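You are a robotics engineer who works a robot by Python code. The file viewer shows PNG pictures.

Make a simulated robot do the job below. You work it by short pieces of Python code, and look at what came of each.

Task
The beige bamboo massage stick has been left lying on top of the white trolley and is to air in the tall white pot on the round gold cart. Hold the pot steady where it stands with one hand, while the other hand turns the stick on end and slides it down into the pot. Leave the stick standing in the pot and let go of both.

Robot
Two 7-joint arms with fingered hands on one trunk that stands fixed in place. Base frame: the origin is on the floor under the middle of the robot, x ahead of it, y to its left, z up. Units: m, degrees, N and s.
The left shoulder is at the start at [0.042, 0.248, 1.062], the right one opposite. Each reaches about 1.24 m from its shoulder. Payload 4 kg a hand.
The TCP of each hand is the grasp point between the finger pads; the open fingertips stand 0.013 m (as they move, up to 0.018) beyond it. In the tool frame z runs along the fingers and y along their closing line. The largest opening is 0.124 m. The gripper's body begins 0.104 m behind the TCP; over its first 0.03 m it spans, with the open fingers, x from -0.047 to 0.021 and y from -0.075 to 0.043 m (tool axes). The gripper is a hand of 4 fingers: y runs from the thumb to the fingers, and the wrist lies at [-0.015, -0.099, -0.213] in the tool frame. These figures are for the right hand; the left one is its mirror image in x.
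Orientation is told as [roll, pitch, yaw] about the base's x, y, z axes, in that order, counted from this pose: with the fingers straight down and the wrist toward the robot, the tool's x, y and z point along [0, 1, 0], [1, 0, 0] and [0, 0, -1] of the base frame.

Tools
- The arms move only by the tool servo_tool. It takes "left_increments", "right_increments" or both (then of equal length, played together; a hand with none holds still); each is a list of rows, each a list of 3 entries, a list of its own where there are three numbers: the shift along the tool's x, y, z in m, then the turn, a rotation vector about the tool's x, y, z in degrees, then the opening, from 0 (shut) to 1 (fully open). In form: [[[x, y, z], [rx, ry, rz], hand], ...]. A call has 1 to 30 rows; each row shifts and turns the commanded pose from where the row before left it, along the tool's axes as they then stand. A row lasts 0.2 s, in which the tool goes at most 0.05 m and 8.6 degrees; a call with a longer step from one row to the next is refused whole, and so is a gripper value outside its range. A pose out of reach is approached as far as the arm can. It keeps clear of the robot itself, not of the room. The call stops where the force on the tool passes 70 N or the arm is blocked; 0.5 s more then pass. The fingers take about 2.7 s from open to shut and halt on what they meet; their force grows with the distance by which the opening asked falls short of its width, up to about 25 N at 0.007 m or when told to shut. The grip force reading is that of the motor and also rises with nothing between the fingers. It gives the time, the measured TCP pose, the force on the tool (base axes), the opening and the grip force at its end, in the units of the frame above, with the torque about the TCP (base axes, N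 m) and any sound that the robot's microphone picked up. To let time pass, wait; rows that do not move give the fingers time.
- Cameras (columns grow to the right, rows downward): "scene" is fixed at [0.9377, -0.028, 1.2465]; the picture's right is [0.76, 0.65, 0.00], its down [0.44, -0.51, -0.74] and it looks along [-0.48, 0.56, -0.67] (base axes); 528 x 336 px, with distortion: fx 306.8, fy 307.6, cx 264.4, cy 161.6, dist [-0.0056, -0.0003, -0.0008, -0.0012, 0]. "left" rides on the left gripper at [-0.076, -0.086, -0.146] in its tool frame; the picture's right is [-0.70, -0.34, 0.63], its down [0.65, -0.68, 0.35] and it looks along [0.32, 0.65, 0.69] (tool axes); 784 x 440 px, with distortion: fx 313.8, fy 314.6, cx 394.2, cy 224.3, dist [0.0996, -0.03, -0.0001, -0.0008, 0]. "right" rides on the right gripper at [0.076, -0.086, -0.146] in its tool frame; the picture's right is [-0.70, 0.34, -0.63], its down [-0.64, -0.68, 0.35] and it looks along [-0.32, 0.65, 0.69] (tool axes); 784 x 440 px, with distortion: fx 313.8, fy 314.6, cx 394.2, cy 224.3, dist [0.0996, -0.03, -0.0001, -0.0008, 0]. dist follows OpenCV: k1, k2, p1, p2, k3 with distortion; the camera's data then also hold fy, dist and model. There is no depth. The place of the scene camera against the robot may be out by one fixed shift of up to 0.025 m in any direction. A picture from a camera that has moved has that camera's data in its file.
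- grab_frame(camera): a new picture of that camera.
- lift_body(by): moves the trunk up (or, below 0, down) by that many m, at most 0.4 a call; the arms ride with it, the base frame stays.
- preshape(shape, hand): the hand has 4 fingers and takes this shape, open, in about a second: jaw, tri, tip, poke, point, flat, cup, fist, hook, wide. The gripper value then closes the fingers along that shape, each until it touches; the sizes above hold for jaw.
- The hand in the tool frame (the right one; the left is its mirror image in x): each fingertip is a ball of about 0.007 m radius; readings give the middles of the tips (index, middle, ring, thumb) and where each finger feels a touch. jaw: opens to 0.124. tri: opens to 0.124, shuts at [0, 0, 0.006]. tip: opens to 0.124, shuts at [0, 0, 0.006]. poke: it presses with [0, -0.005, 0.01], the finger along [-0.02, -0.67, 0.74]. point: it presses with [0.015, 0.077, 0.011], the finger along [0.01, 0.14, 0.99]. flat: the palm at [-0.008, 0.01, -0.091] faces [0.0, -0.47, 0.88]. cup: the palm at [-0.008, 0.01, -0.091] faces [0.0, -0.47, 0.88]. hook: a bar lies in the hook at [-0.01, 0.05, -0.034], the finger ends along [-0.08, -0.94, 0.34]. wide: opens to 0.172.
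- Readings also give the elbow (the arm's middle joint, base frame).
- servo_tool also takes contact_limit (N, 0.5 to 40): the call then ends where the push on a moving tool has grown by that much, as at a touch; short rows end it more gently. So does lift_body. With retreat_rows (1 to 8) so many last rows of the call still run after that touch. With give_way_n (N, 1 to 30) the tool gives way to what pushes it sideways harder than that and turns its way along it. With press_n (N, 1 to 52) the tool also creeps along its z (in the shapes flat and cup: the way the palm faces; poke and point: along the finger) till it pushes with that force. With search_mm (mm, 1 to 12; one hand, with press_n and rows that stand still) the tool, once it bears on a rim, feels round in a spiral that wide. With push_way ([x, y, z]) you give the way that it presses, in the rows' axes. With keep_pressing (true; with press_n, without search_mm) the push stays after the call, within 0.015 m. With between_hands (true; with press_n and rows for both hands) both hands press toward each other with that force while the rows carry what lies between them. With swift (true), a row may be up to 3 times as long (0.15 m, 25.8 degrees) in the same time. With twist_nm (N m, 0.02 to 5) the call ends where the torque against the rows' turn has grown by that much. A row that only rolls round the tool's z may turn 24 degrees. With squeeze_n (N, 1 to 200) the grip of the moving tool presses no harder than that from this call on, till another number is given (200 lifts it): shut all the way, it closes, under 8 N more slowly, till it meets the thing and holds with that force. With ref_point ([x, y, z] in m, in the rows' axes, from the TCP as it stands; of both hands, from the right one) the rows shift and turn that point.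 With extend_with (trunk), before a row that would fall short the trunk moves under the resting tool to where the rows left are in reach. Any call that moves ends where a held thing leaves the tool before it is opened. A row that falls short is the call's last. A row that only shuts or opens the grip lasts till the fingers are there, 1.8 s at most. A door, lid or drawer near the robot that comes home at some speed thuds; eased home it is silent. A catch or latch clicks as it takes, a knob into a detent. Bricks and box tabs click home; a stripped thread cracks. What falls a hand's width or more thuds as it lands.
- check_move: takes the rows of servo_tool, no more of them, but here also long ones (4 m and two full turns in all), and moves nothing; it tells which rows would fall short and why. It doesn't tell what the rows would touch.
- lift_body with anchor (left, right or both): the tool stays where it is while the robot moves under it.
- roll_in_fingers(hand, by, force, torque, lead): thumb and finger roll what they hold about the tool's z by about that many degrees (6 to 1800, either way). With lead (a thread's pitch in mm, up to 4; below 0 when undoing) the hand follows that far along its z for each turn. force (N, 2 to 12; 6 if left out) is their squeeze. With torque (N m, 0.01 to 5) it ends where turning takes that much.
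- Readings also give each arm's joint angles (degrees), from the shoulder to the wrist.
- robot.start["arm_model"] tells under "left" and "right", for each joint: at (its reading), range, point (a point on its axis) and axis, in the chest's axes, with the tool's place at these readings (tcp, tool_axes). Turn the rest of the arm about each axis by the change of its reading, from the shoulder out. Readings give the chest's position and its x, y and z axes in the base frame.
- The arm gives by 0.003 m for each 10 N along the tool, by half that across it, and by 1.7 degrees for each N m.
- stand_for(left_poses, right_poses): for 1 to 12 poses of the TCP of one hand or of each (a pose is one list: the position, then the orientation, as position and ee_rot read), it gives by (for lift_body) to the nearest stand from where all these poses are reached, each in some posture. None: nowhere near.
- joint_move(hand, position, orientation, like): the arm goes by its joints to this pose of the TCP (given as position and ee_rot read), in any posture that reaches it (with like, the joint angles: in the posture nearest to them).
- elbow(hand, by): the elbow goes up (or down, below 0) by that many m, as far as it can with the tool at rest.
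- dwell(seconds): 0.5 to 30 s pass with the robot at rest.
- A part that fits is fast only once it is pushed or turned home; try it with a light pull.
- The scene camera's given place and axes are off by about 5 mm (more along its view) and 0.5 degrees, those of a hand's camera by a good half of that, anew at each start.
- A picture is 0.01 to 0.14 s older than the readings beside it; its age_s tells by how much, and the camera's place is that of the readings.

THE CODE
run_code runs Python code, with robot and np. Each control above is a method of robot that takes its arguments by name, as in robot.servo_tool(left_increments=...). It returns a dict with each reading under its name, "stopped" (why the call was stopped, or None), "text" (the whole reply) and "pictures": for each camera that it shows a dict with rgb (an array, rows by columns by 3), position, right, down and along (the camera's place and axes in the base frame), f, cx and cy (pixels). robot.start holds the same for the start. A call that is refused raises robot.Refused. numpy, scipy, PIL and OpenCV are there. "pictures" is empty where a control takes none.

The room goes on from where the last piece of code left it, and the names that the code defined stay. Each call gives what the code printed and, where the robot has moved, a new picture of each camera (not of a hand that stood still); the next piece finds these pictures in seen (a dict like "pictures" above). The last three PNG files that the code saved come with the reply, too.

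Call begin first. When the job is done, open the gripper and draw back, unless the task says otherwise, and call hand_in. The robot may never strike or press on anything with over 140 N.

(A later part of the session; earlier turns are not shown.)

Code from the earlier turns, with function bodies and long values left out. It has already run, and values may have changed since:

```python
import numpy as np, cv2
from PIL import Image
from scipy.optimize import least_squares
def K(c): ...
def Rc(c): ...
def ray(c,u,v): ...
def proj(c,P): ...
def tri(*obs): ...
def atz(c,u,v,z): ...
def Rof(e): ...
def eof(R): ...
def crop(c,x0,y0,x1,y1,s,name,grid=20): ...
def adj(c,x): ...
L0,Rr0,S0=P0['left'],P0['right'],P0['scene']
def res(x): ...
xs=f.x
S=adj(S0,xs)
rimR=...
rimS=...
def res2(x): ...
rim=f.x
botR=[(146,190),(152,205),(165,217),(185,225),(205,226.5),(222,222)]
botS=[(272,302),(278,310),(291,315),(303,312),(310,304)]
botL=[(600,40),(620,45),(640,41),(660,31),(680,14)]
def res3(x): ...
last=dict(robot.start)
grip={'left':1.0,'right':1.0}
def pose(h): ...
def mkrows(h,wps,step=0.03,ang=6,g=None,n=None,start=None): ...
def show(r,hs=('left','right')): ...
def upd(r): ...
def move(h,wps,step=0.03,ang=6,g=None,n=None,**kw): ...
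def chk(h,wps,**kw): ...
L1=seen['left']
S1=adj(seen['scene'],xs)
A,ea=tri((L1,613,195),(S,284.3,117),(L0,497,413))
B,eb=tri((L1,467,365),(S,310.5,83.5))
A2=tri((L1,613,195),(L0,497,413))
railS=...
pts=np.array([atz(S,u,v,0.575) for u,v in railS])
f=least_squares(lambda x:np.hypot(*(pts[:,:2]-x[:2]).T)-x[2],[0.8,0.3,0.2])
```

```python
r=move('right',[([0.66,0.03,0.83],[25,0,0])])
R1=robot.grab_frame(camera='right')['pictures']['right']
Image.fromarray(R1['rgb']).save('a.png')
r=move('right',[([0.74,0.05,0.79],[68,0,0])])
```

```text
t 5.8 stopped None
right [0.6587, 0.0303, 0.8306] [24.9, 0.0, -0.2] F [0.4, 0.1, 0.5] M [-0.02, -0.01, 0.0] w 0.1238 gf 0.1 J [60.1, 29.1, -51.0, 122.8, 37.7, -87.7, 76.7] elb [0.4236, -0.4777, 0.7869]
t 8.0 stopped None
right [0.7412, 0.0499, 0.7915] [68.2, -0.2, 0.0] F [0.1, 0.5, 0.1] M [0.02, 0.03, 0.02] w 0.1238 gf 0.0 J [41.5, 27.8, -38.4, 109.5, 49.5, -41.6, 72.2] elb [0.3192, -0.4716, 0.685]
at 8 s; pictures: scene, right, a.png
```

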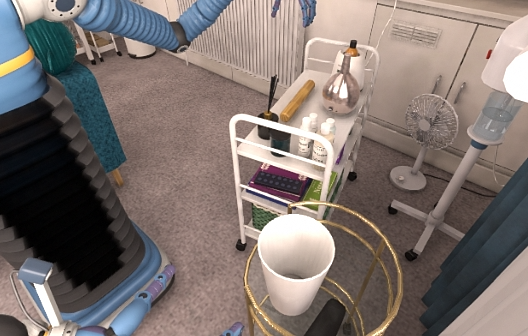

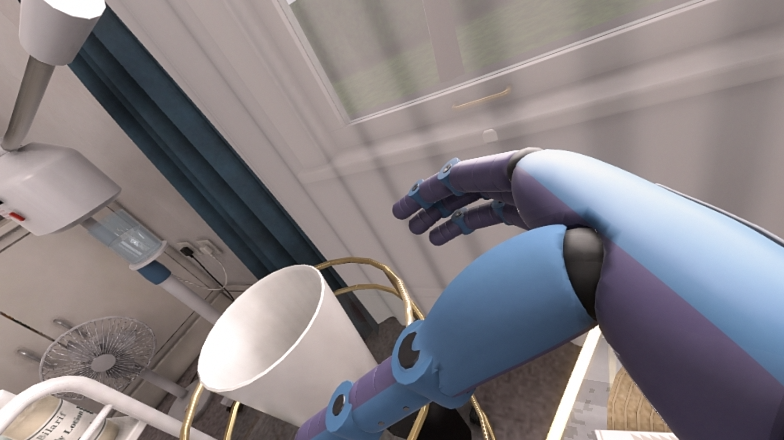

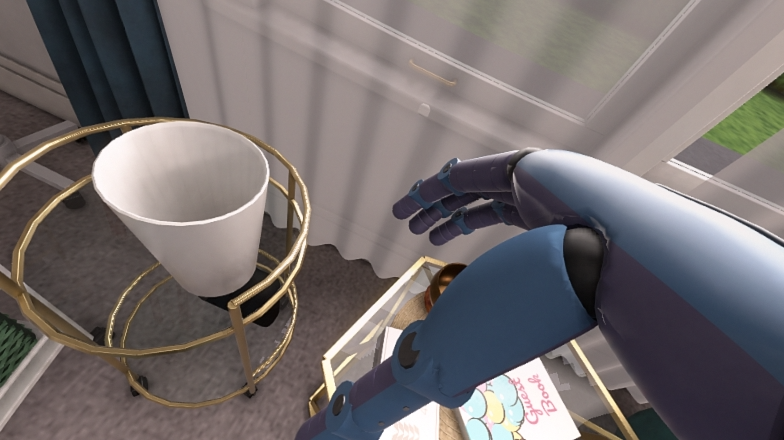

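```python
R2=seen['right']
print('table corners',tri((Rr0,384,230),(R1,424,259)),tri((Rr0,283,307),(R1,326,360)))
print('railR',tri((Rr0,232,246),(R1,233,303)))
crop(R1,70,100,330,330,4,'a.png',20)
crop(R2,180,240,420,440,4,'b.png',20)
```

```text
table corners (array([ 1.0218, -0.0588,  0.4016]), [0.0012, 0.0012]) (array([0.7336, 0.0441, 0.4002]), [0.0019, 0.0019])
railR (array([0.6974, 0.1763, 0.5772]), [0.0, 0.0])
at 8 s; pictures: a.png, b.png
```

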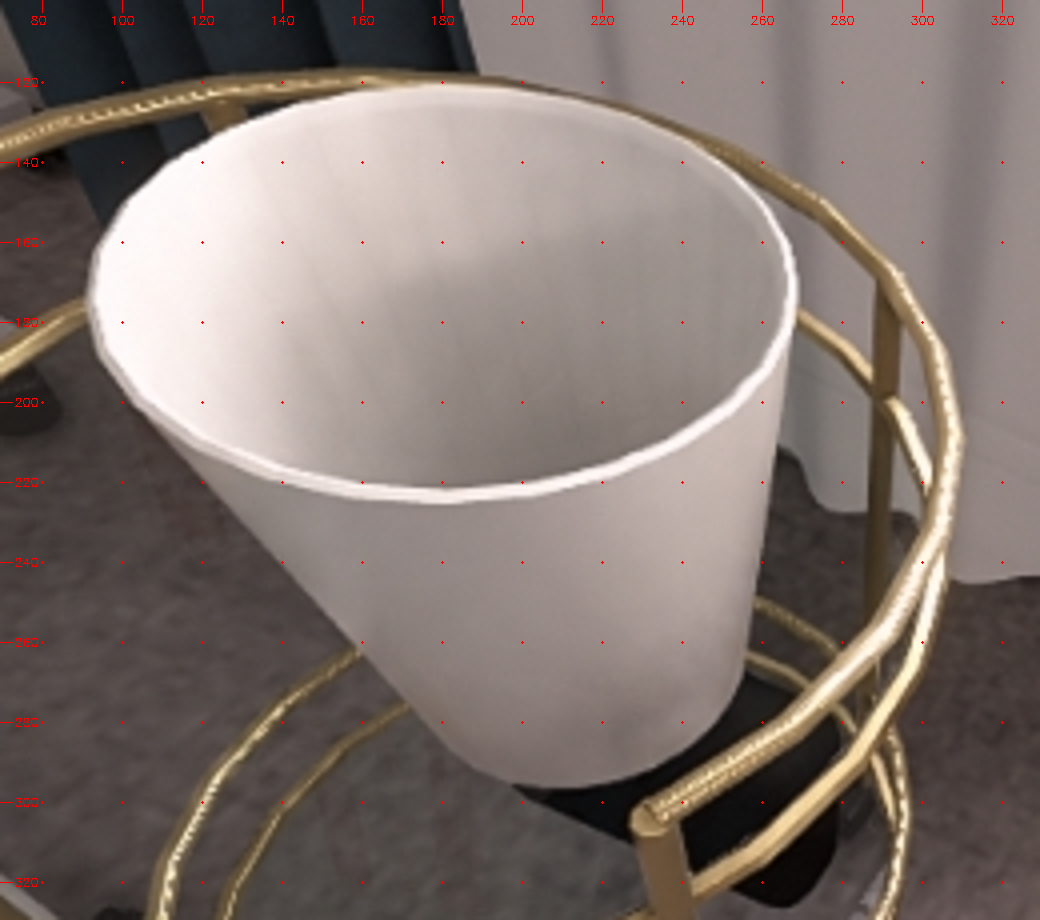

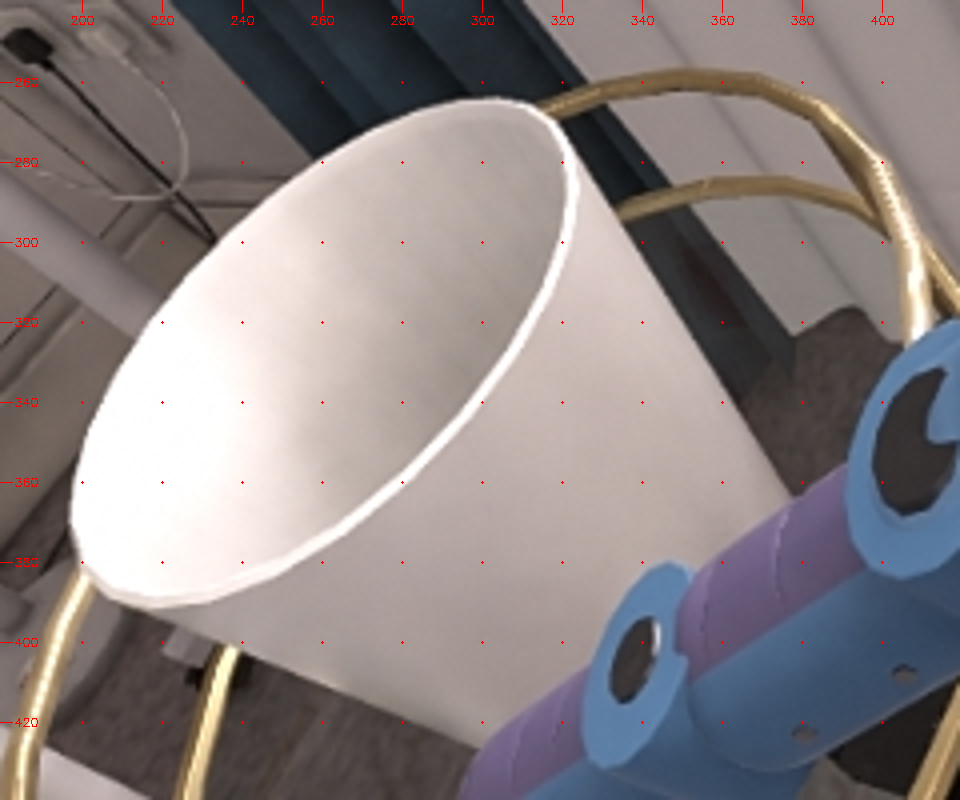

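```python
rimR1=[(91.5,173),(99,152),(120,134.5),(150,123),(180,120.5),(215,124.5),(245,137),(262,152),(269,173),(262,193),(240,211),(210,222),(180,225),(150,222.5),(120,212.5),(100,195)]
rimR2=[(197.3,368),(204,340),(220,316),(240,294),(260,278.5),(280,268),(300,264),(316,268),(324,286),(319,313),(300,342),(280,362),(260,377),(240,386.5),(220,391.5),(203,385)]
def fitc(obs,x0):
    def rs(x):
        return [np.hypot(*(atz(c,u,v,x[2])[:2]-x[:2]))-x[3] for c,pts in obs for u,v in pts]
    f=least_squares(rs,x0);print(f.x,'rms',np.sqrt(np.mean(f.fun**2)));return f.x
rim=fitc([(Rr0,rimR),(R1,rimR1),(R2,rimR2)],rim)
rimall=fitc([(Rr0,rimR),(R1,rimR1),(R2,rimR2),(S,rimS)],rim)
botR1=[(185,289),(197,295),(212,296.5),(230,293),(245,284),(254,272)]
bot=fitc([(Rr0,botR),(R1,botR1),(S,botS),(L0,botL)],[0.76,0.255,0.5,0.05])
r=upd(robot.preshape(shape='wide',hand='right'));show(r,('right',));print(r['right_fingertips'])
R3=robot.grab_frame(camera='right')['pictures']['right']
```

```text
[0.7645 0.2574 0.7087 0.075 ] rms 0.0019733810617906917
[0.7638 0.2561 0.7096 0.0744] rms 0.002092946531116983
[0.7611 0.2541 0.503  0.0509] rms 0.0024297930447930616
t 8.9 stopped None
right [0.741, 0.0501, 0.7913] [68.1, -0.1, 0.1] F [0.4, 0.2, -0.7] M [0.01, -0.02, 0.01] w 0.1708 gf 0.1 J [41.5, 27.8, -38.4, 109.5, 49.5, -41.7, 72.2] elb [0.3194, -0.4703, 0.6842]
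[[0.0085, 0.0931, -0.0119], [-0.0089, 0.0927, -0.0118], [-0.0261, 0.0905, -0.014], [-0.0005, -0.091, -0.0162]]
at 9 s; pictures: scene, right
```

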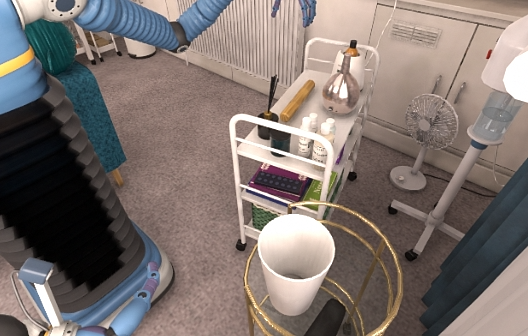

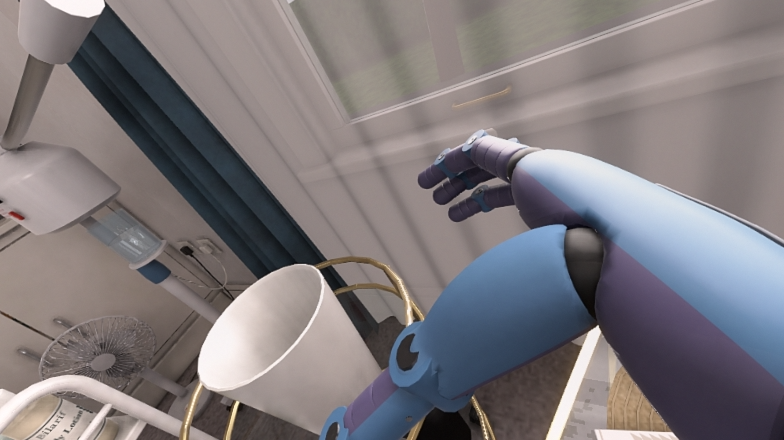

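```python
r=move('right',[([0.762,0.09,0.72],[76,0,0]),([0.762,0.16,0.665],[78,0,0])],step=0.02)
def ring(c,img,cx,cy,z,rad,col):
    t=np.linspace(0,2*np.pi,60);P=np.c_[cx+rad*np.cos(t),cy+rad*np.sin(t),np.full(60,z)]
    q=(P-c['position'])@Rc(c).T
    for (u,v),qq in zip(proj(c,P),q):
        if qq[2]>0.02 and abs(qq[0]/qq[2])<1.4 and abs(qq[1]/qq[2])<1: cv2.circle(img,(int(round(u)),int(round(v))),1,col,-1)
c=robot.grab_frame(camera='right')['pictures']['right'];im=c['rgb'].copy()
ring(c,im,0.764,0.256,0.709,0.0745,(255,0,0));ring(c,im,0.763,0.255,0.635,0.066,(0,255,0));Image.fromarray(im).resize((1568,880)).save('a.png')
```

```text
t 11.4 stopped None
right [0.7618, 0.1588, 0.6647] [78.1, -0.1, 0.2] F [1.2, -0.6, 0.9] M [0.0, -0.01, -0.01] w 0.171 gf 0.0 J [37.8, 17.1, -45.0, 92.6, 53.7, -22.0, 61.6] elb [0.3108, -0.3762, 0.6332]
at 11 s; pictures: scene, right, a.png
```

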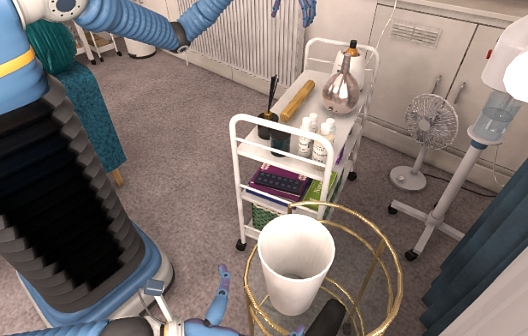

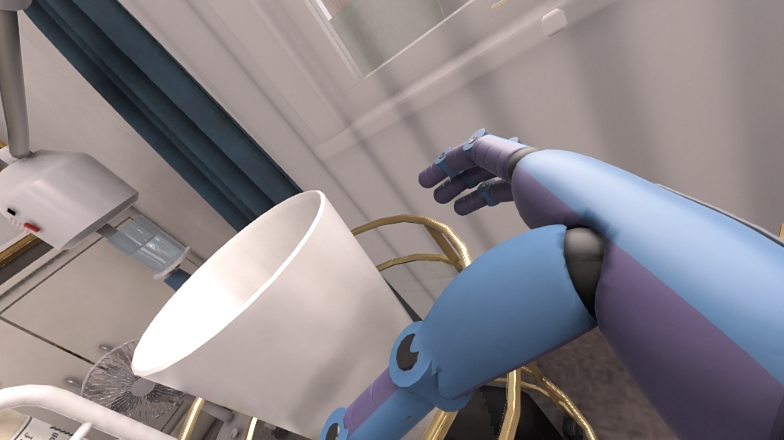

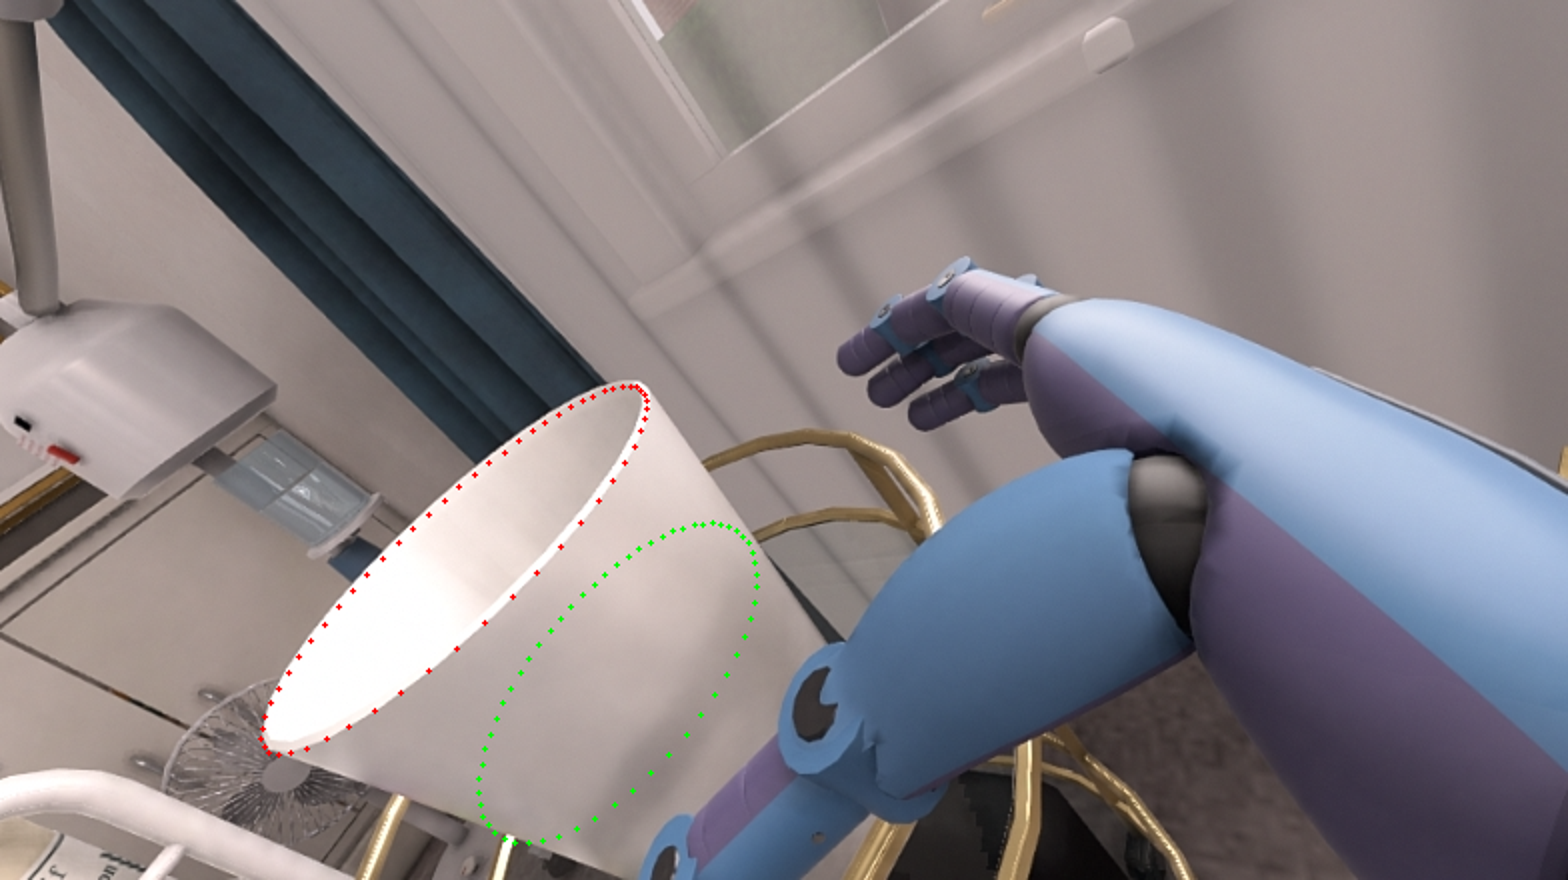

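```python
hs=[((-0.076,-0.086,-0.146),0.03),((-0.05,-0.095,-0.18),0.015),((0.015,-0.099,-0.213),0.05),((0.012,-0.06,-0.165),0.045),((0.012,-0.025,-0.13),0.038),((0.012,0.012,-0.10),0.035),((-0.005,-0.05,-0.08),0.02),((0,-0.05,-0.03),0.012),((-0.012,0.05,-0.04),0.012),((0.033,0.05,-0.04),0.012),((0.015,-0.13,-0.26),0.055)]
obs=[]
for tip in [(0.4288,0.6143,0.8013),(0.4091,0.6318,0.8007),(0.4099,0.6136,0.8013)]:
    for t in np.linspace(0,1,15): obs.append((np.array([0.384,0.617,0.67])*(1-t)+t*np.array(tip),0.003,'reed'))
for t in np.linspace(0,2*np.pi,16): obs.append((np.array([0.383,0.617,0.655])+0.038*np.array([np.cos(t),np.sin(t),0]),0.002,'diff'))
for t in np.linspace(0,1,25): obs.append((np.array([0.365,0.478,0.72])*(1-t)+t*np.array([0.66,0.552,0.72]),0.012,'handle'))
obs+= [(np.array([0.611,0.595,0.72]),0.025,'bottle'),(np.array([0.544,0.605,0.70]),0.025,'bottle'),(np.array([0.518,0.681,0.67]),0.02,'bottle'),(np.array([0.51,0.905,0.66]),0.075,'vase'),(np.array([0.51,0.905,0.78]),0.02,'vase')]
def clear(p,R):
    best=(9,)
    for i,(q,rq) in enumerate(hs):
        w=p+R@np.array(q)
        for o,ro,nm in obs:
            d=np.linalg.norm(w-o)-rq-ro
            if d<best[0]: best=(round(d,3),i,nm)
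    return best
A=np.array([0.389,0.705,0.608]);u=np.array([-0.25,0.968,0])
for a in [10,20,25,30]:
    print(a,[clear(A+0.047*u+[0,0,h],Rof([a,0,14.5])) for h in [0,0.03,0.06,0.1,0.15,0.2]])
r=move('left',[([0.34,0.83,0.78],[15,0,14.5]),(A+0.08*u+[0,0,0.09],[20,0,14.5])],step=0.02,g=0.68)
print(r['left_fingertips'])
```

```text
10 [(np.float64(0.044), 0, 'reed'), (np.float64(0.05), 0, 'reed'), (np.float64(0.055), 0, 'reed'), (np.float64(0.065), 0, 'reed'), (np.float64(0.093), 0, 'reed'), (np.float64(0.108), 8, 'reed')]
20 [(np.float64(0.035), 0, 'reed'), (np.float64(0.041), 0, 'reed'), (np.float64(0.047), 0, 'reed'), (np.float64(0.054), 0, 'reed'), (np.float64(0.076), 0, 'reed'), (np.float64(0.102), 8, 'reed')]
25 [(np.float64(0.025), 0, 'diff'), (np.float64(0.038), 0, 'reed'), (np.float64(0.042), 4, 'reed'), (np.float64(0.047), 4, 'reed'), (np.float64(0.068), 0, 'reed'), (np.float64(0.099), 8, 'reed')]
30 [(np.float64(0.015), 0, 'diff'), (np.float64(0.029), 3, 'reed'), (np.float64(0.032), 4, 'reed'), (np.float64(0.037), 4, 'reed'), (np.float64(0.06), 5, 'reed'), (np.float64(0.093), 5, 'reed')]
t 14.0 stopped None
left [0.372, 0.7826, 0.6986] [19.8, 0.1, 14.8] F [-0.1, -1.1, 0.6] M [0.0, 0.01, -0.01] w 0.0833 gf 0.0 J [-23.0, 38.9, 50.5, 124.1, 36.2, -78.8, -3.9] elb [-0.1439, 0.5961, 0.7203]
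[[-0.0079, 0.0489, 0.0047], [0.0091, 0.0486, 0.0046], [0.0244, 0.05, 0.0001], [0.0002, -0.0505, 0.0044]]
at 14 s; pictures: scene, left
```

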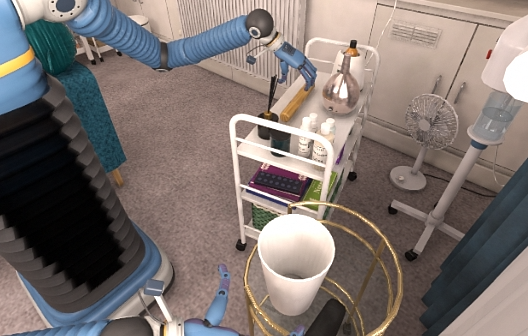

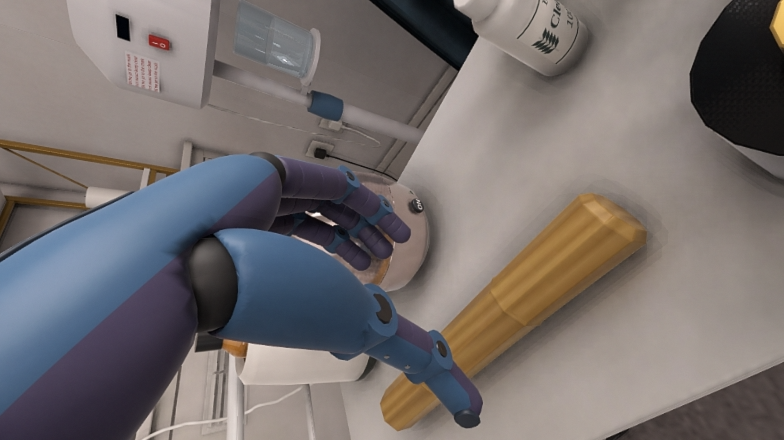

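```python
L2=seen['left']
def smask(c,seed):
    hsv=cv2.cvtColor(c['rgb'],cv2.COLOR_RGB2HSV)
    m=((hsv[...,0]>10)&(hsv[...,0]<25)&(hsv[...,1]>95)&(hsv[...,2]>50)).astype(np.uint8)
    n,lab=cv2.connectedComponents(m);return np.isin(lab,[lab[v,u_] for u_,v in seed if lab[v,u_]>0]).astype(np.uint8)
def cont(m): return np.vstack([c[:,0] for c in cv2.findContours(m,cv2.RETR_EXTERNAL,cv2.CHAIN_APPROX_NONE)[0]])
def sidepts(c,seed,a,b,lo=0.06,hi=0.92,excl=None):
    pts=cont(smask(c,seed));out=[]
    ax=b-a
    for p in pts[::2]:
        if excl and excl(*p): continue
        o,d=ray(c,*p);M=np.c_[ax,-d];t=np.linalg.lstsq(M,o-a,rcond=None)[0]
        n=np.cross(d,ax);n/=np.linalg.norm(n)
        if lo<t[0]<hi and abs(n@(o-a))>0.012: out.append((o,d))
    return out
B=np.array([0.32,0.975,0.608])
sp1=sidepts(L1,[(540,280)],A,B);sp2=sidepts(L2,[(560,260),(400,405)],A,B,excl=lambda u,v:(u<480 and v>320 and u>400));sp3=sidepts(S1,[(298,98)],A,B,0.15,0.85)
def rs(x,sets):
    a=np.array([x[0],0.705,x[2]]);b=np.array([x[1],0.975,x[2]]);r=[]
    for s in sets:
        for o,d in s:
            n=np.cross(d,b-a);n/=np.linalg.norm(n);r.append(abs(n@(o-a))-x[3])
    return r
for sets in [[sp1,sp2],[sp1,sp2,sp3],[sp2,sp3]]:
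    f=least_squares(rs,[0.389,0.32,0.608,0.019],args=(sets,),loss='soft_l1',f_scale=0.001);print(f.x,np.sqrt(np.mean(f.fun**2)))
crop(L2,480,170,680,340,5,'a.png')
print(L2['position'])
T=np.array(last['left_position'])+np.array(last['left_fingertips'])@Rof(last['left_ee_rot']).T;print(proj(L2,T))
```

```text
[0.3877 0.3229 0.6043 0.0201] 0.0006352958253511153
[0.3882 0.3233 0.6032 0.0201] 0.0007868974230348702
[0.3883 0.322  0.6025 0.0201] 0.0007459017546647904
[0.3181 0.643  0.8098]
[[397.1174 228.9639]
 [380.1997 244.8308]
 [360.5732 255.0593]
 [456.5828 385.5027]]
at 14 s; pictures: a.png
```

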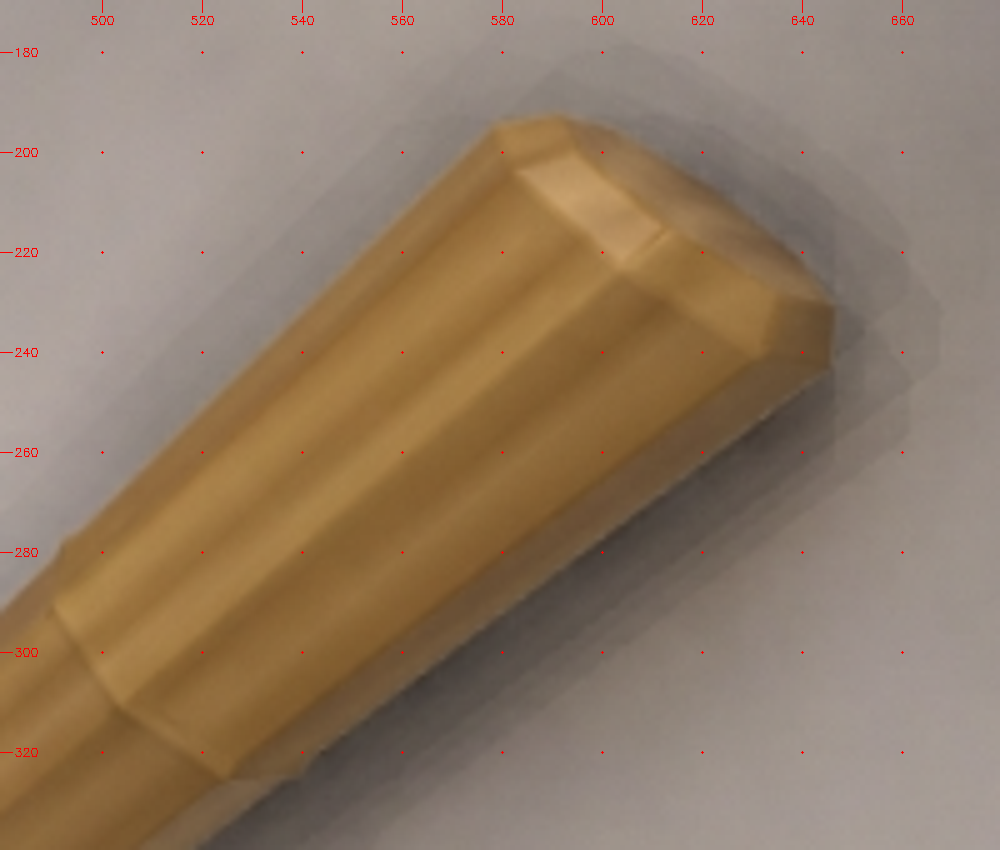

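```python
print(atz(L2,616,213,0.604),atz(L1,613,195,0.604),atz(L1,465,367,0.604),atz(L2,389,421,0.604))
u=np.array([0.3229-0.3879,0.27,0]);u/=np.linalg.norm(u);yaw=np.degrees(np.arctan2(-u[0],u[1]));print(yaw)
A=np.array([0.3879,0.705,0.604]);A=A+u*((atz(L2,616,213,0.604)-A)@u);print(A)
G=A+0.047*u;print(G)
r=move('left',[(G+[0,0,0.04],[21,0,yaw])],step=0.015)
r=move('left',[(G+[0,0,0.008],[21,0,yaw])],step=0.005,contact_limit=3)
```

```text
[0.3882 0.7015 0.604 ] [0.3903 0.7038 0.604 ] [0.3197 0.9791 0.604 ] [0.3132 0.9918 0.604 ]
13.535856369134246
[0.3887 0.7016 0.604 ]
[0.3777 0.7473 0.604 ]
t 15.5 stopped None
left [0.3753, 0.7468, 0.6446] [21.3, -0.1, 13.3] F [0.7, -0.1, 0.3] M [-0.04, -0.02, 0.0] w 0.0833 gf 0.1 J [-23.5, 35.1, 44.1, 125.4, 29.8, -74.4, -3.0] elb [-0.1543, 0.5691, 0.7]
t 17.3 stopped None
left [0.3778, 0.7469, 0.6124] [21.3, -0.1, 13.4] F [0.7, -0.2, -0.8] M [0.0, 0.01, 0.01] w 0.0833 gf 0.1 J [-23.6, 34.0, 41.6, 123.3, 27.7, -71.1, -2.9] elb [-0.1632, 0.56, 0.6941]
at 17 s; pictures: scene, left
```

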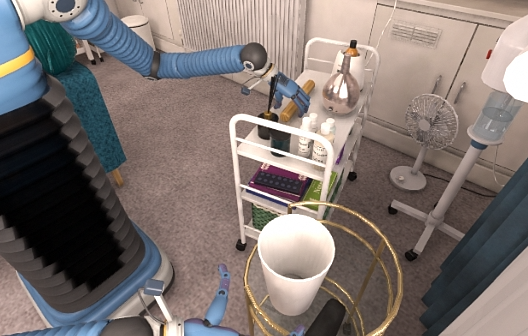

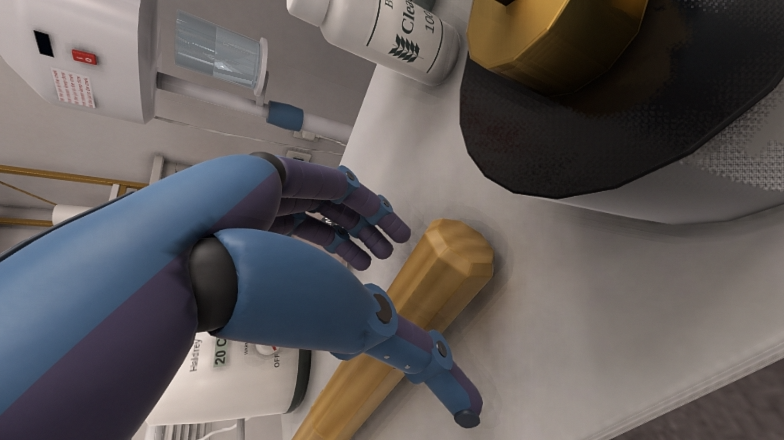

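```python
r=move('left',[(pose('left')[0],None)],g=0.5,n=4)
print(r['left_fingertips'])
r=move('left',[(G+[0,0,-0.005],[21,0,yaw])],step=0.002,contact_limit=2.5)
print(r['text'])
```

```text
t 18.9 stopped None
left [0.3778, 0.7467, 0.6125] [21.3, -0.1, 13.3] F [0.8, 0.5, 0.1] M [-0.02, 0.0, 0.01] w 0.062 gf 0.0 J [-23.6, 34.0, 41.6, 123.4, 27.7, -71.1, -2.9] elb [-0.1632, 0.56, 0.6941]
[[-0.0079, 0.0384, 0.0049], [0.0087, 0.0388, 0.0047], [0.0248, 0.039, -0.0005], [-0.0003, -0.0385, 0.0057]]
t 21.1 stopped stopped in row 7 (left hand): the force on the tool changed by as much as was asked; the commanded pose now lies on the row's line, as far along as the tool got
left [0.3788, 0.7469, 0.6008] [20.6, -0.3, 13.6] F [-0.3, -0.1, 0.6] M [0.0, -0.05, 0.0] w 0.0623 gf 0.1 J [-23.4, 33.5, 41.2, 122.4, 27.6, -70.2, -3.0] elb [-0.159, 0.5557, 0.6929]
left_touch [[-0.0118, 0.0381, 0.0129], None, None, None]
clock: 21.1
left_position: [0.3788, 0.7469, 0.6008]
left_ee_rot: [20.6, -0.3, 13.6]
left_force: [-0.3, -0.1, 0.6]
left_moment: [0.0, -0.05, 0.0]
left_gripper_width: 0.0623
left_grip_force: 0.1
left_shape: jaw
left_fingertips: [[-0.0079, 0.0384, 0.0049], [0.0087, 0.0388, 0.0047], [0.0248, 0.039, -0.0005], [-0.0003, -0.0385, 0.0057]]
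left_touch: [[-0.0118, 0.0381, 0.0129], -, -, -]
left_joint angles: [-23.4, 33.5, 41.2, 122.4, 27.6, -70.2, -3.0]
left_elbow: [-0.159, 0.5557, 0.6929]
right_position: [0.7618, 0.1587, 0.6649]
right_ee_rot: [78.1, 0.0, 0.0]
right_force: [0.0, 0.3, 0.4]
right_moment: [0.03, 0.02, 0.02]
right_gripper_width: 0.171
right_grip_force: 0.0
right_shape: wide
right_fingertips: [[0.0085, 0.0931, -0.0119], [-0.0089, 0.0927, -0.0118], [-0.0256, 0.0945, -0.0166], [-0.0005, -0.091, -0.0162]]
right_joint angles: [37.7, 17.0, -44.9, 92.6, 53.3, -22.3, 61.8]
right_elbow: [0.3073, -0.3763, 0.6301]
left joints allow a turn about the tool's z of: [270.0, -270.0]
trunk travel left (down, up): [-0.225, 0.253]
chest position: [0.0055, 0.0022, 1.065]
chest axes: [[0.9877, -0.0004, -0.1561], [0.0, 1.0, -0.0027], [0.1562, 0.0027, 0.9877]]
stopped in row 7 (left hand): the force on the tool changed by as much as was asked; the commanded pose now lies on the row's line, as far along as the tool got
at 21 s; pictures: scene, left
```

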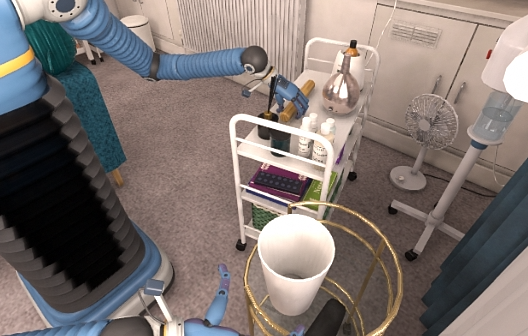

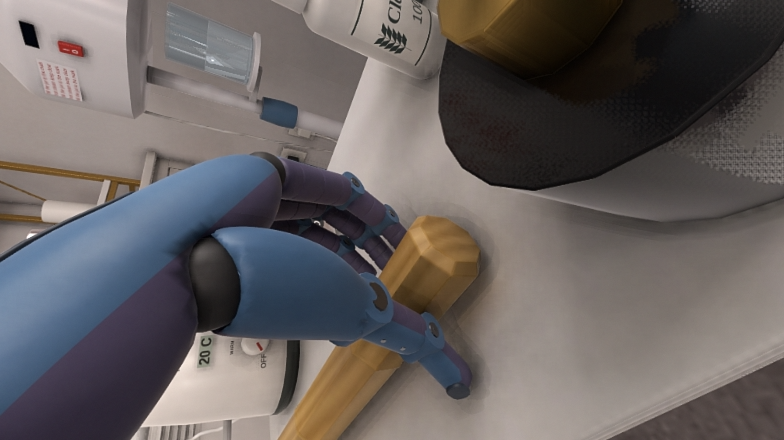

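```python
p,R=pose('left')
r=move('left',[([G[0],G[1],p[2]+0.0015],[21,0,yaw])],n=2)
print('baseline',robot.dwell(seconds=2)['left_force'])
r=upd(robot.servo_tool(left_increments=[[[0,0,0],[0,0,0],0.0]]*4));grip['left']=0.0
show(r,('left',));print(r['left_fingertips'])
```

```text
t 21.8 stopped None
left [0.3782, 0.7485, 0.602] [20.9, 0.0, 13.7] F [0.4, -0.3, -0.6] M [-0.01, -0.02, 0.0] w 0.0623 gf 0.1 J [-23.5, 33.6, 41.1, 122.5, 27.3, -70.5, -3.0] elb [-0.1579, 0.5573, 0.6911]
baseline [0.7, -0.4, -0.1]
t 25.4 stopped None
left [0.3791, 0.7486, 0.6025] [20.9, 0.1, 13.4] F [-0.1, 0.4, 2.6] M [-0.08, -0.05, -0.07] w 0.046 gf 24.7 J [-23.6, 33.7, 41.2, 122.5, 27.6, -70.4, -3.1] elb [-0.1592, 0.557, 0.6949]
left_touch [[-0.0072, 0.0282, 0.0036], [0.0087, 0.0275, 0.0046], [0.0257, 0.0257, 0.0001], [-0.0034, -0.0115, -0.013]]
[[-0.0066, 0.0316, 0.0054], [0.0088, 0.0316, 0.0052], [0.0262, 0.0311, -0.0003], [-0.0007, -0.0245, 0.0087]]
at 25 s; pictures: scene, left
```

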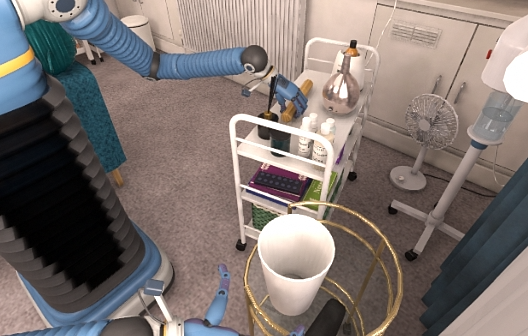

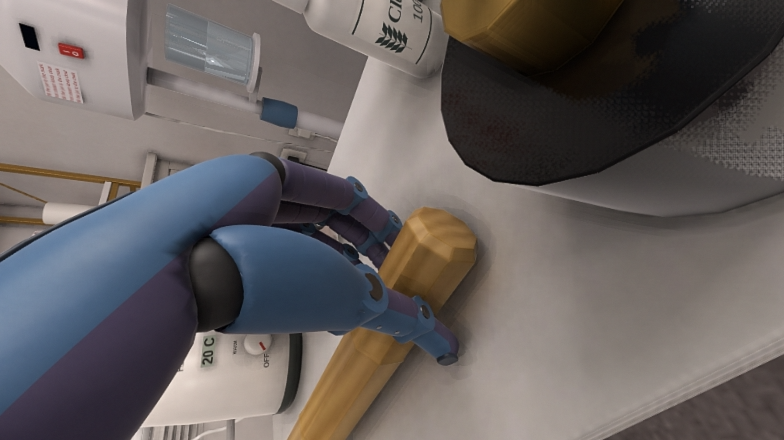

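```python
p,R=pose('left')
r=move('left',[(p+[0,0,0.02],None)],step=0.003)
r=upd(robot.dwell(seconds=1.5));show(r,('left',));print(r['left_fingertips'])
c=robot.grab_frame(camera='scene')['pictures']['scene'];crop(c,250,40,350,140,9,'a.png',10)
```

```text
t 27.1 stopped None
left [0.3782, 0.7471, 0.6221] [20.9, 0.1, 13.5] F [-0.2, 0.1, 0.0] M [-0.01, -0.01, -0.07] w 0.0447 gf 25.1 J [-23.5, 34.6, 42.4, 123.8, 28.6, -72.5, -2.7] elb [-0.1586, 0.5666, 0.6971]
left_touch [[-0.0077, 0.0284, 0.0046], [0.0091, 0.0263, 0.0046], [0.0232, 0.0256, 0.0021], [-0.0046, -0.0107, -0.0127]]
t 28.6 stopped None
left [0.3782, 0.747, 0.6218] [20.9, 0.1, 13.5] F [-0.4, 0.3, -0.8] M [0.03, -0.03, -0.07] w 0.0442 gf 25.1 J [-23.5, 34.6, 42.4, 123.8, 28.6, -72.5, -2.7] elb [-0.1586, 0.5666, 0.6971]
left_touch [[-0.008, 0.0288, 0.0054], [0.0092, 0.0268, 0.0048], [0.0225, 0.0248, 0.0028], [-0.0035, -0.0105, -0.0134]]
[[-0.0083, 0.0316, 0.005], [0.0084, 0.0306, 0.0055], [0.0259, 0.0291, -0.0004], [0.0004, -0.023, 0.0094]]
at 29 s; pictures: scene, left, a.png
```

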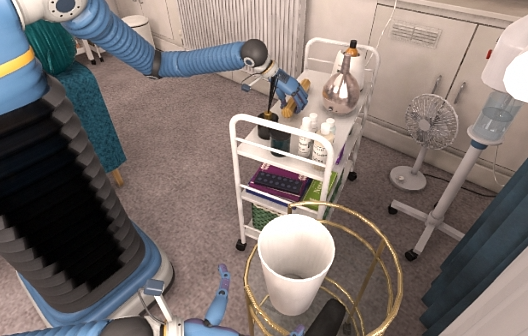

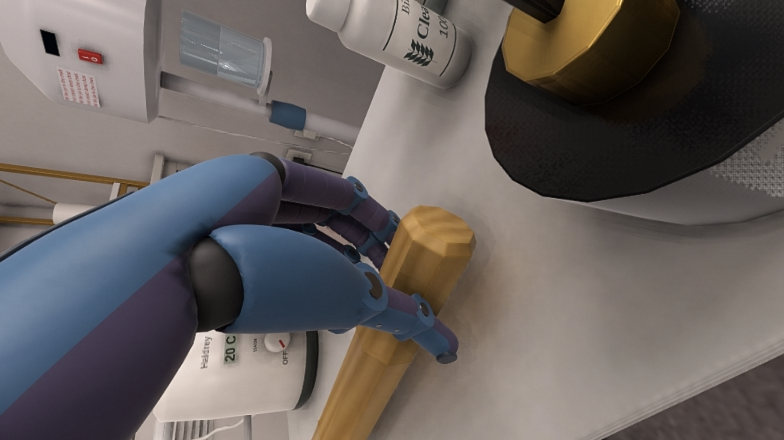

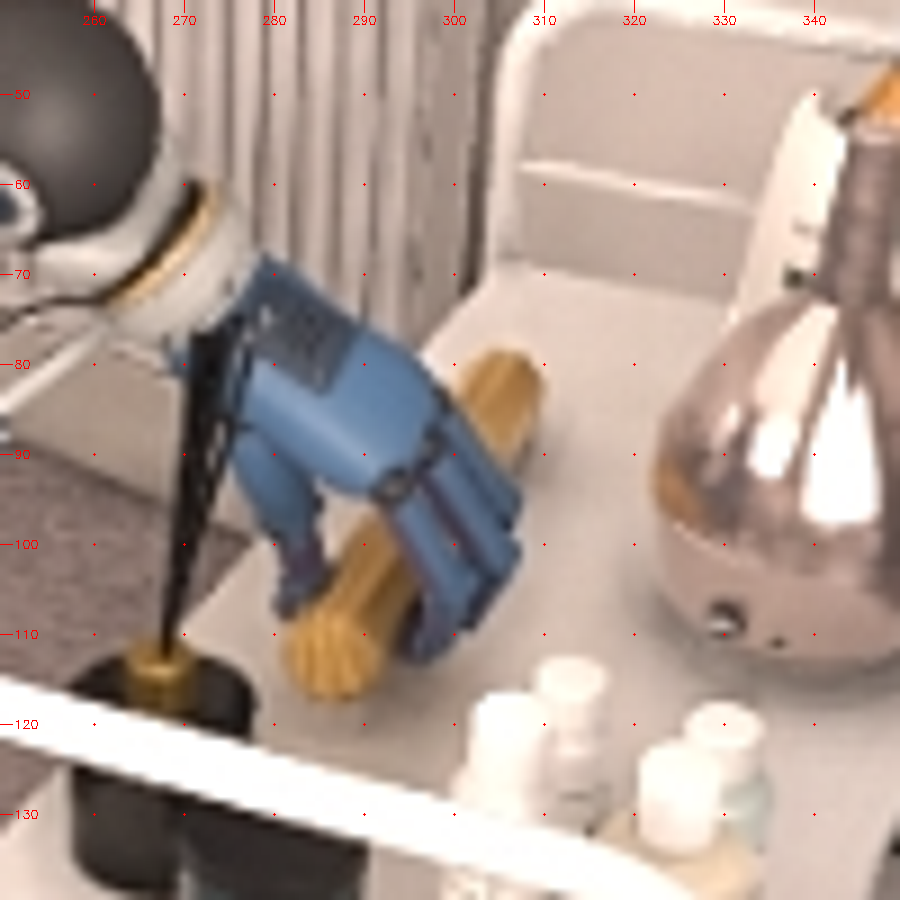

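```python
def stickfit(c,x0=None,save=None,r0=0.0201,box=(250,100,600,440)):
    # axis in tool frame from left camera outline; returns point nearest TCP, unit dir (tool)
    p,R=pose('left')
    hsv=cv2.cvtColor(c['rgb'],cv2.COLOR_RGB2HSV)
    m=((hsv[...,0]>10)&(hsv[...,0]<25)&(hsv[...,1]>95)&(hsv[...,2]>50)).astype(np.uint8)
    m[:box[1]]=0;m[:,:box[0]]=0;m[:,box[2]:]=0
    m=cv2.morphologyEx(m,cv2.MORPH_OPEN,np.ones((3,3),np.uint8))
    hand=((hsv[...,0]>95)&(hsv[...,0]<145)&(hsv[...,1]>50)).astype(np.uint8);hand=cv2.dilate(hand,np.ones((9,9),np.uint8))
    pts=[q for q in cont(m) if not hand[q[1],q[0]] and q[1]<437 and box[0]+2<q[0]<box[2]-2 and q[1]>box[1]+2][::2]
    rays=[(R.T@(o-p),R.T@d) for o,d in (ray(c,*q) for q in pts)]
    O=np.array([a for a,b in rays]);D=np.array([b for a,b in rays])
    def ax(x):
        d=np.array([np.cos(x[2])*np.cos(x[3]),np.sin(x[3]),np.sin(x[2])*np.cos(x[3])]);e=np.array([-np.sin(x[2]),0,np.cos(x[2])])
        return np.array([0,x[0],0])+x[1]*e,d
    def rs(x):
        a,d=ax(x);n=np.cross(D,d);n/=np.linalg.norm(n,axis=1)[:,None]
        return np.r_[np.abs(((O-a)*n).sum(1))-r0]
    x0=[0.007,-0.002,np.radians(26),-0.05] if x0 is None else x0
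    f=least_squares(rs,x0,loss='cauchy',f_scale=0.002);f=least_squares(rs,f.x,loss='cauchy',f_scale=0.0007)
    a,d=ax(f.x);print('axis y,off',f.x[:2],'tilt,yaw',np.degrees(f.x[2:]),'inl',np.mean(abs(f.fun)<0.001),'base dir',R@d,'far end',p+R@(a+0.233*d))
    if save:
        im=c['rgb'].copy()
        for q,e in zip(pts,f.fun): cv2.circle(im,tuple(int(v) for v in q),1,(0,255,0) if abs(e)<0.001 else (255,0,0),-1)
        for t in np.linspace(-0.047,0.233,15):
            uv=proj(c,p+R@(a+t*d))[0];cv2.circle(im,(int(uv[0]),int(uv[1])),2,(255,255,0),-1)
        Image.fromarray(im).resize((1176,660)).save(save)
    return f.x,a,d
xk,_,_=stickfit(seen['left'],save='a.png')
p,R=pose('left')
r=move('left',[(p+[0,0.002,0.015],None)],step=0.003)
r=upd(robot.dwell(seconds=1.5));show(r,('left',));print(r['left_fingertips'])
xk,_,_=stickfit(robot.grab_frame(camera='left')['pictures']['left'],xk,save='b.png')
```

```text
axis y,off [0.0049 0.0004] tilt,yaw [24.7744 -6.6799] inl 0.75 base dir [-0.3446  0.9364 -0.0669] far end [0.3027 0.9663 0.6058]
t 30.3 stopped None
left [0.3768, 0.7501, 0.6365] [20.9, 0.3, 13.5] F [-0.2, 0.2, -1.0] M [-0.05, -0.01, -0.03] w 0.0419 gf 24.6 J [-23.6, 35.3, 43.6, 124.4, 29.8, -73.7, -2.7] elb [-0.1525, 0.5694, 0.7005]
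left_touch [[-0.0085, 0.029, 0.0056], [0.0088, 0.0276, 0.0047], [0.0228, 0.0243, 0.0031], [-0.0052, -0.0095, -0.0118]]
t 31.8 stopped None
left [0.3767, 0.7502, 0.6369] [21.0, 0.2, 13.5] F [0.7, -0.1, -1.6] M [0.01, -0.01, -0.04] w 0.0419 gf 25.6 J [-23.6, 35.4, 43.6, 124.4, 29.7, -73.8, -2.7] elb [-0.1545, 0.5683, 0.7016]
left_touch [[-0.0073, 0.0283, 0.0051], [0.008, 0.0272, 0.0054], [0.023, 0.0246, 0.0038], [-0.0032, -0.0095, -0.0105]]
[[-0.0082, 0.0321, 0.0053], [0.0094, 0.0299, 0.0049], [0.0258, 0.0273, 0.001], [0.0004, -0.0224, 0.0088]]
axis y,off [0.0085 0.0029] tilt,yaw [28.2299 -8.7892] inl 0.7740112994350282 base dir [-0.3779  0.9175 -0.1238] far end [0.297  0.9656 0.6052]
at 32 s; pictures: scene, left, a.png, b.png
```

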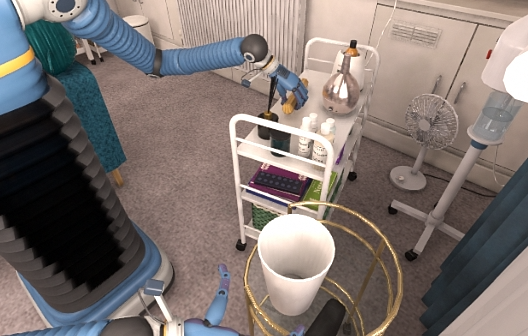

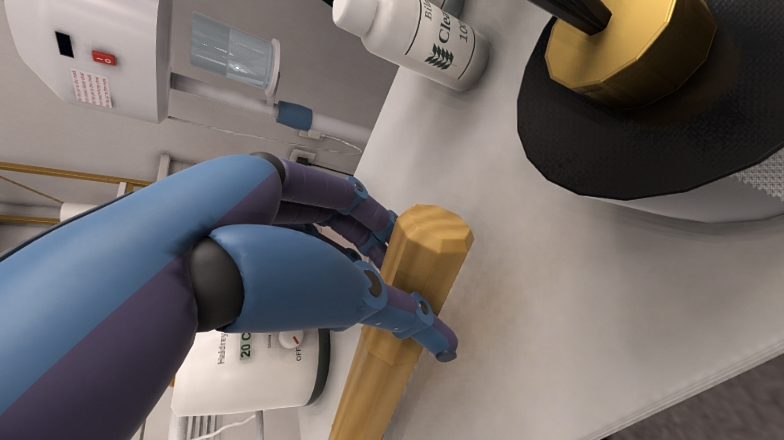

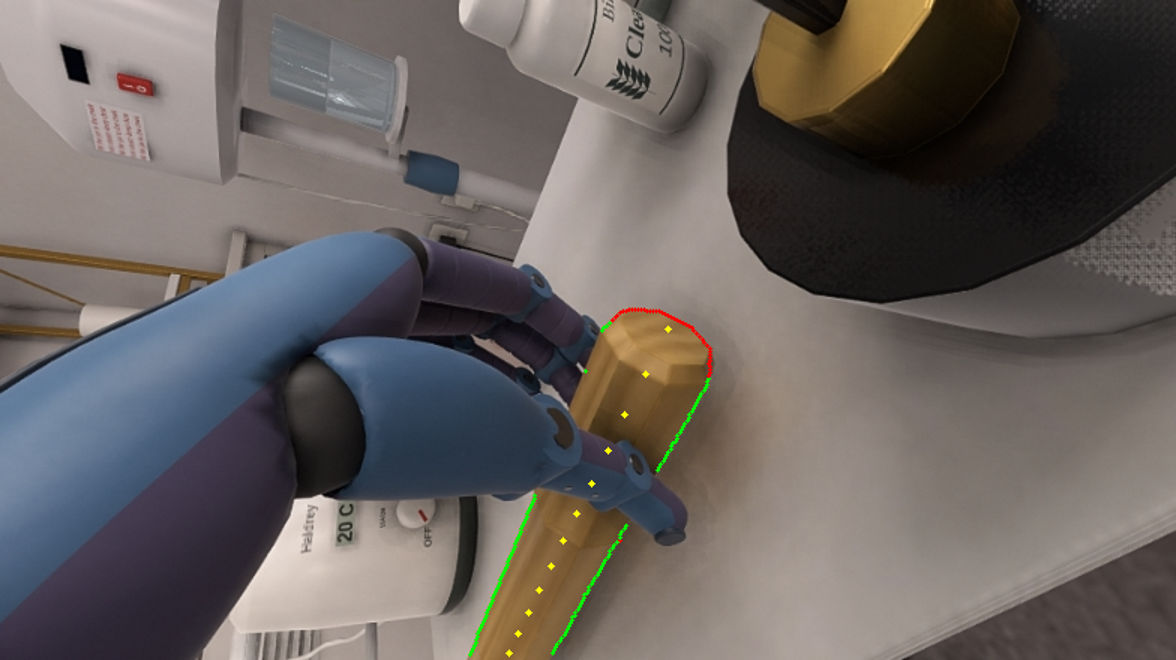

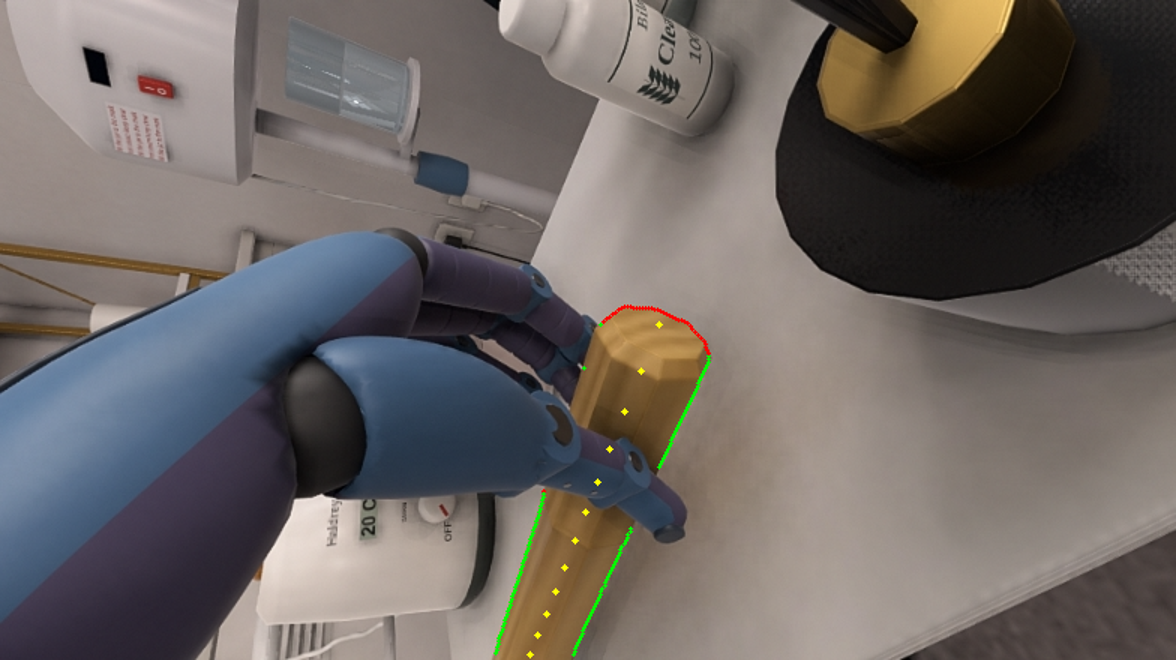

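```python
p,R=pose('left')
r=move('left',[([0.378,0.7475,0.614],None)],step=0.003)
r=move('left',[([0.378,0.7475,0.602],None)],step=0.0015,contact_limit=4)
xk,_,_=stickfit(robot.grab_frame(camera='left')['pictures']['left'],xk)
print(r['left_fingertips'])
```

```text
t 33.7 stopped None
left [0.3799, 0.7479, 0.6151] [21.1, 0.3, 13.6] F [-0.4, -0.4, -0.6] M [0.15, 0.06, 0.02] w 0.0416 gf 24.6 J [-23.4, 34.3, 41.7, 123.4, 27.8, -71.9, -2.6] elb [-0.1597, 0.5606, 0.6976]
left_touch [[-0.0077, 0.0272, 0.0049], [0.008, 0.0267, 0.0051], [0.0241, 0.024, 0.0048], [-0.0031, -0.0107, -0.0107]]
t 35.9 stopped stopped in row 9 (left hand): the force on the tool changed by as much as was asked; the commanded pose now lies on the row's line, as far along as the tool got
left [0.3779, 0.7469, 0.6073] [21.1, 0.2, 13.6] F [1.3, -1.0, 0.8] M [0.13, 0.04, 0.0] w 0.0403 gf 24.7 J [-23.5, 33.8, 41.3, 123.0, 27.4, -71.0, -2.9] elb [-0.1566, 0.558, 0.6938]
left_touch [[-0.0079, 0.0276, 0.0038], [0.0091, 0.0262, 0.0053], [0.0245, 0.0247, 0.0045], [-0.0029, -0.0101, -0.0117]]
axis y,off [-0.1035 -0.1558] tilt,yaw [  1.7203 -23.6395] inl 1.0 base dir [-0.5919  0.7459  0.3054] far end [0.1521 0.8462 0.8258]
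[[-0.0082, 0.0321, 0.0053], [0.0094, 0.0299, 0.0049], [0.0264, 0.028, 0.0009], [0.0002, -0.0227, 0.0082]]
at 36 s; pictures: scene, left
```

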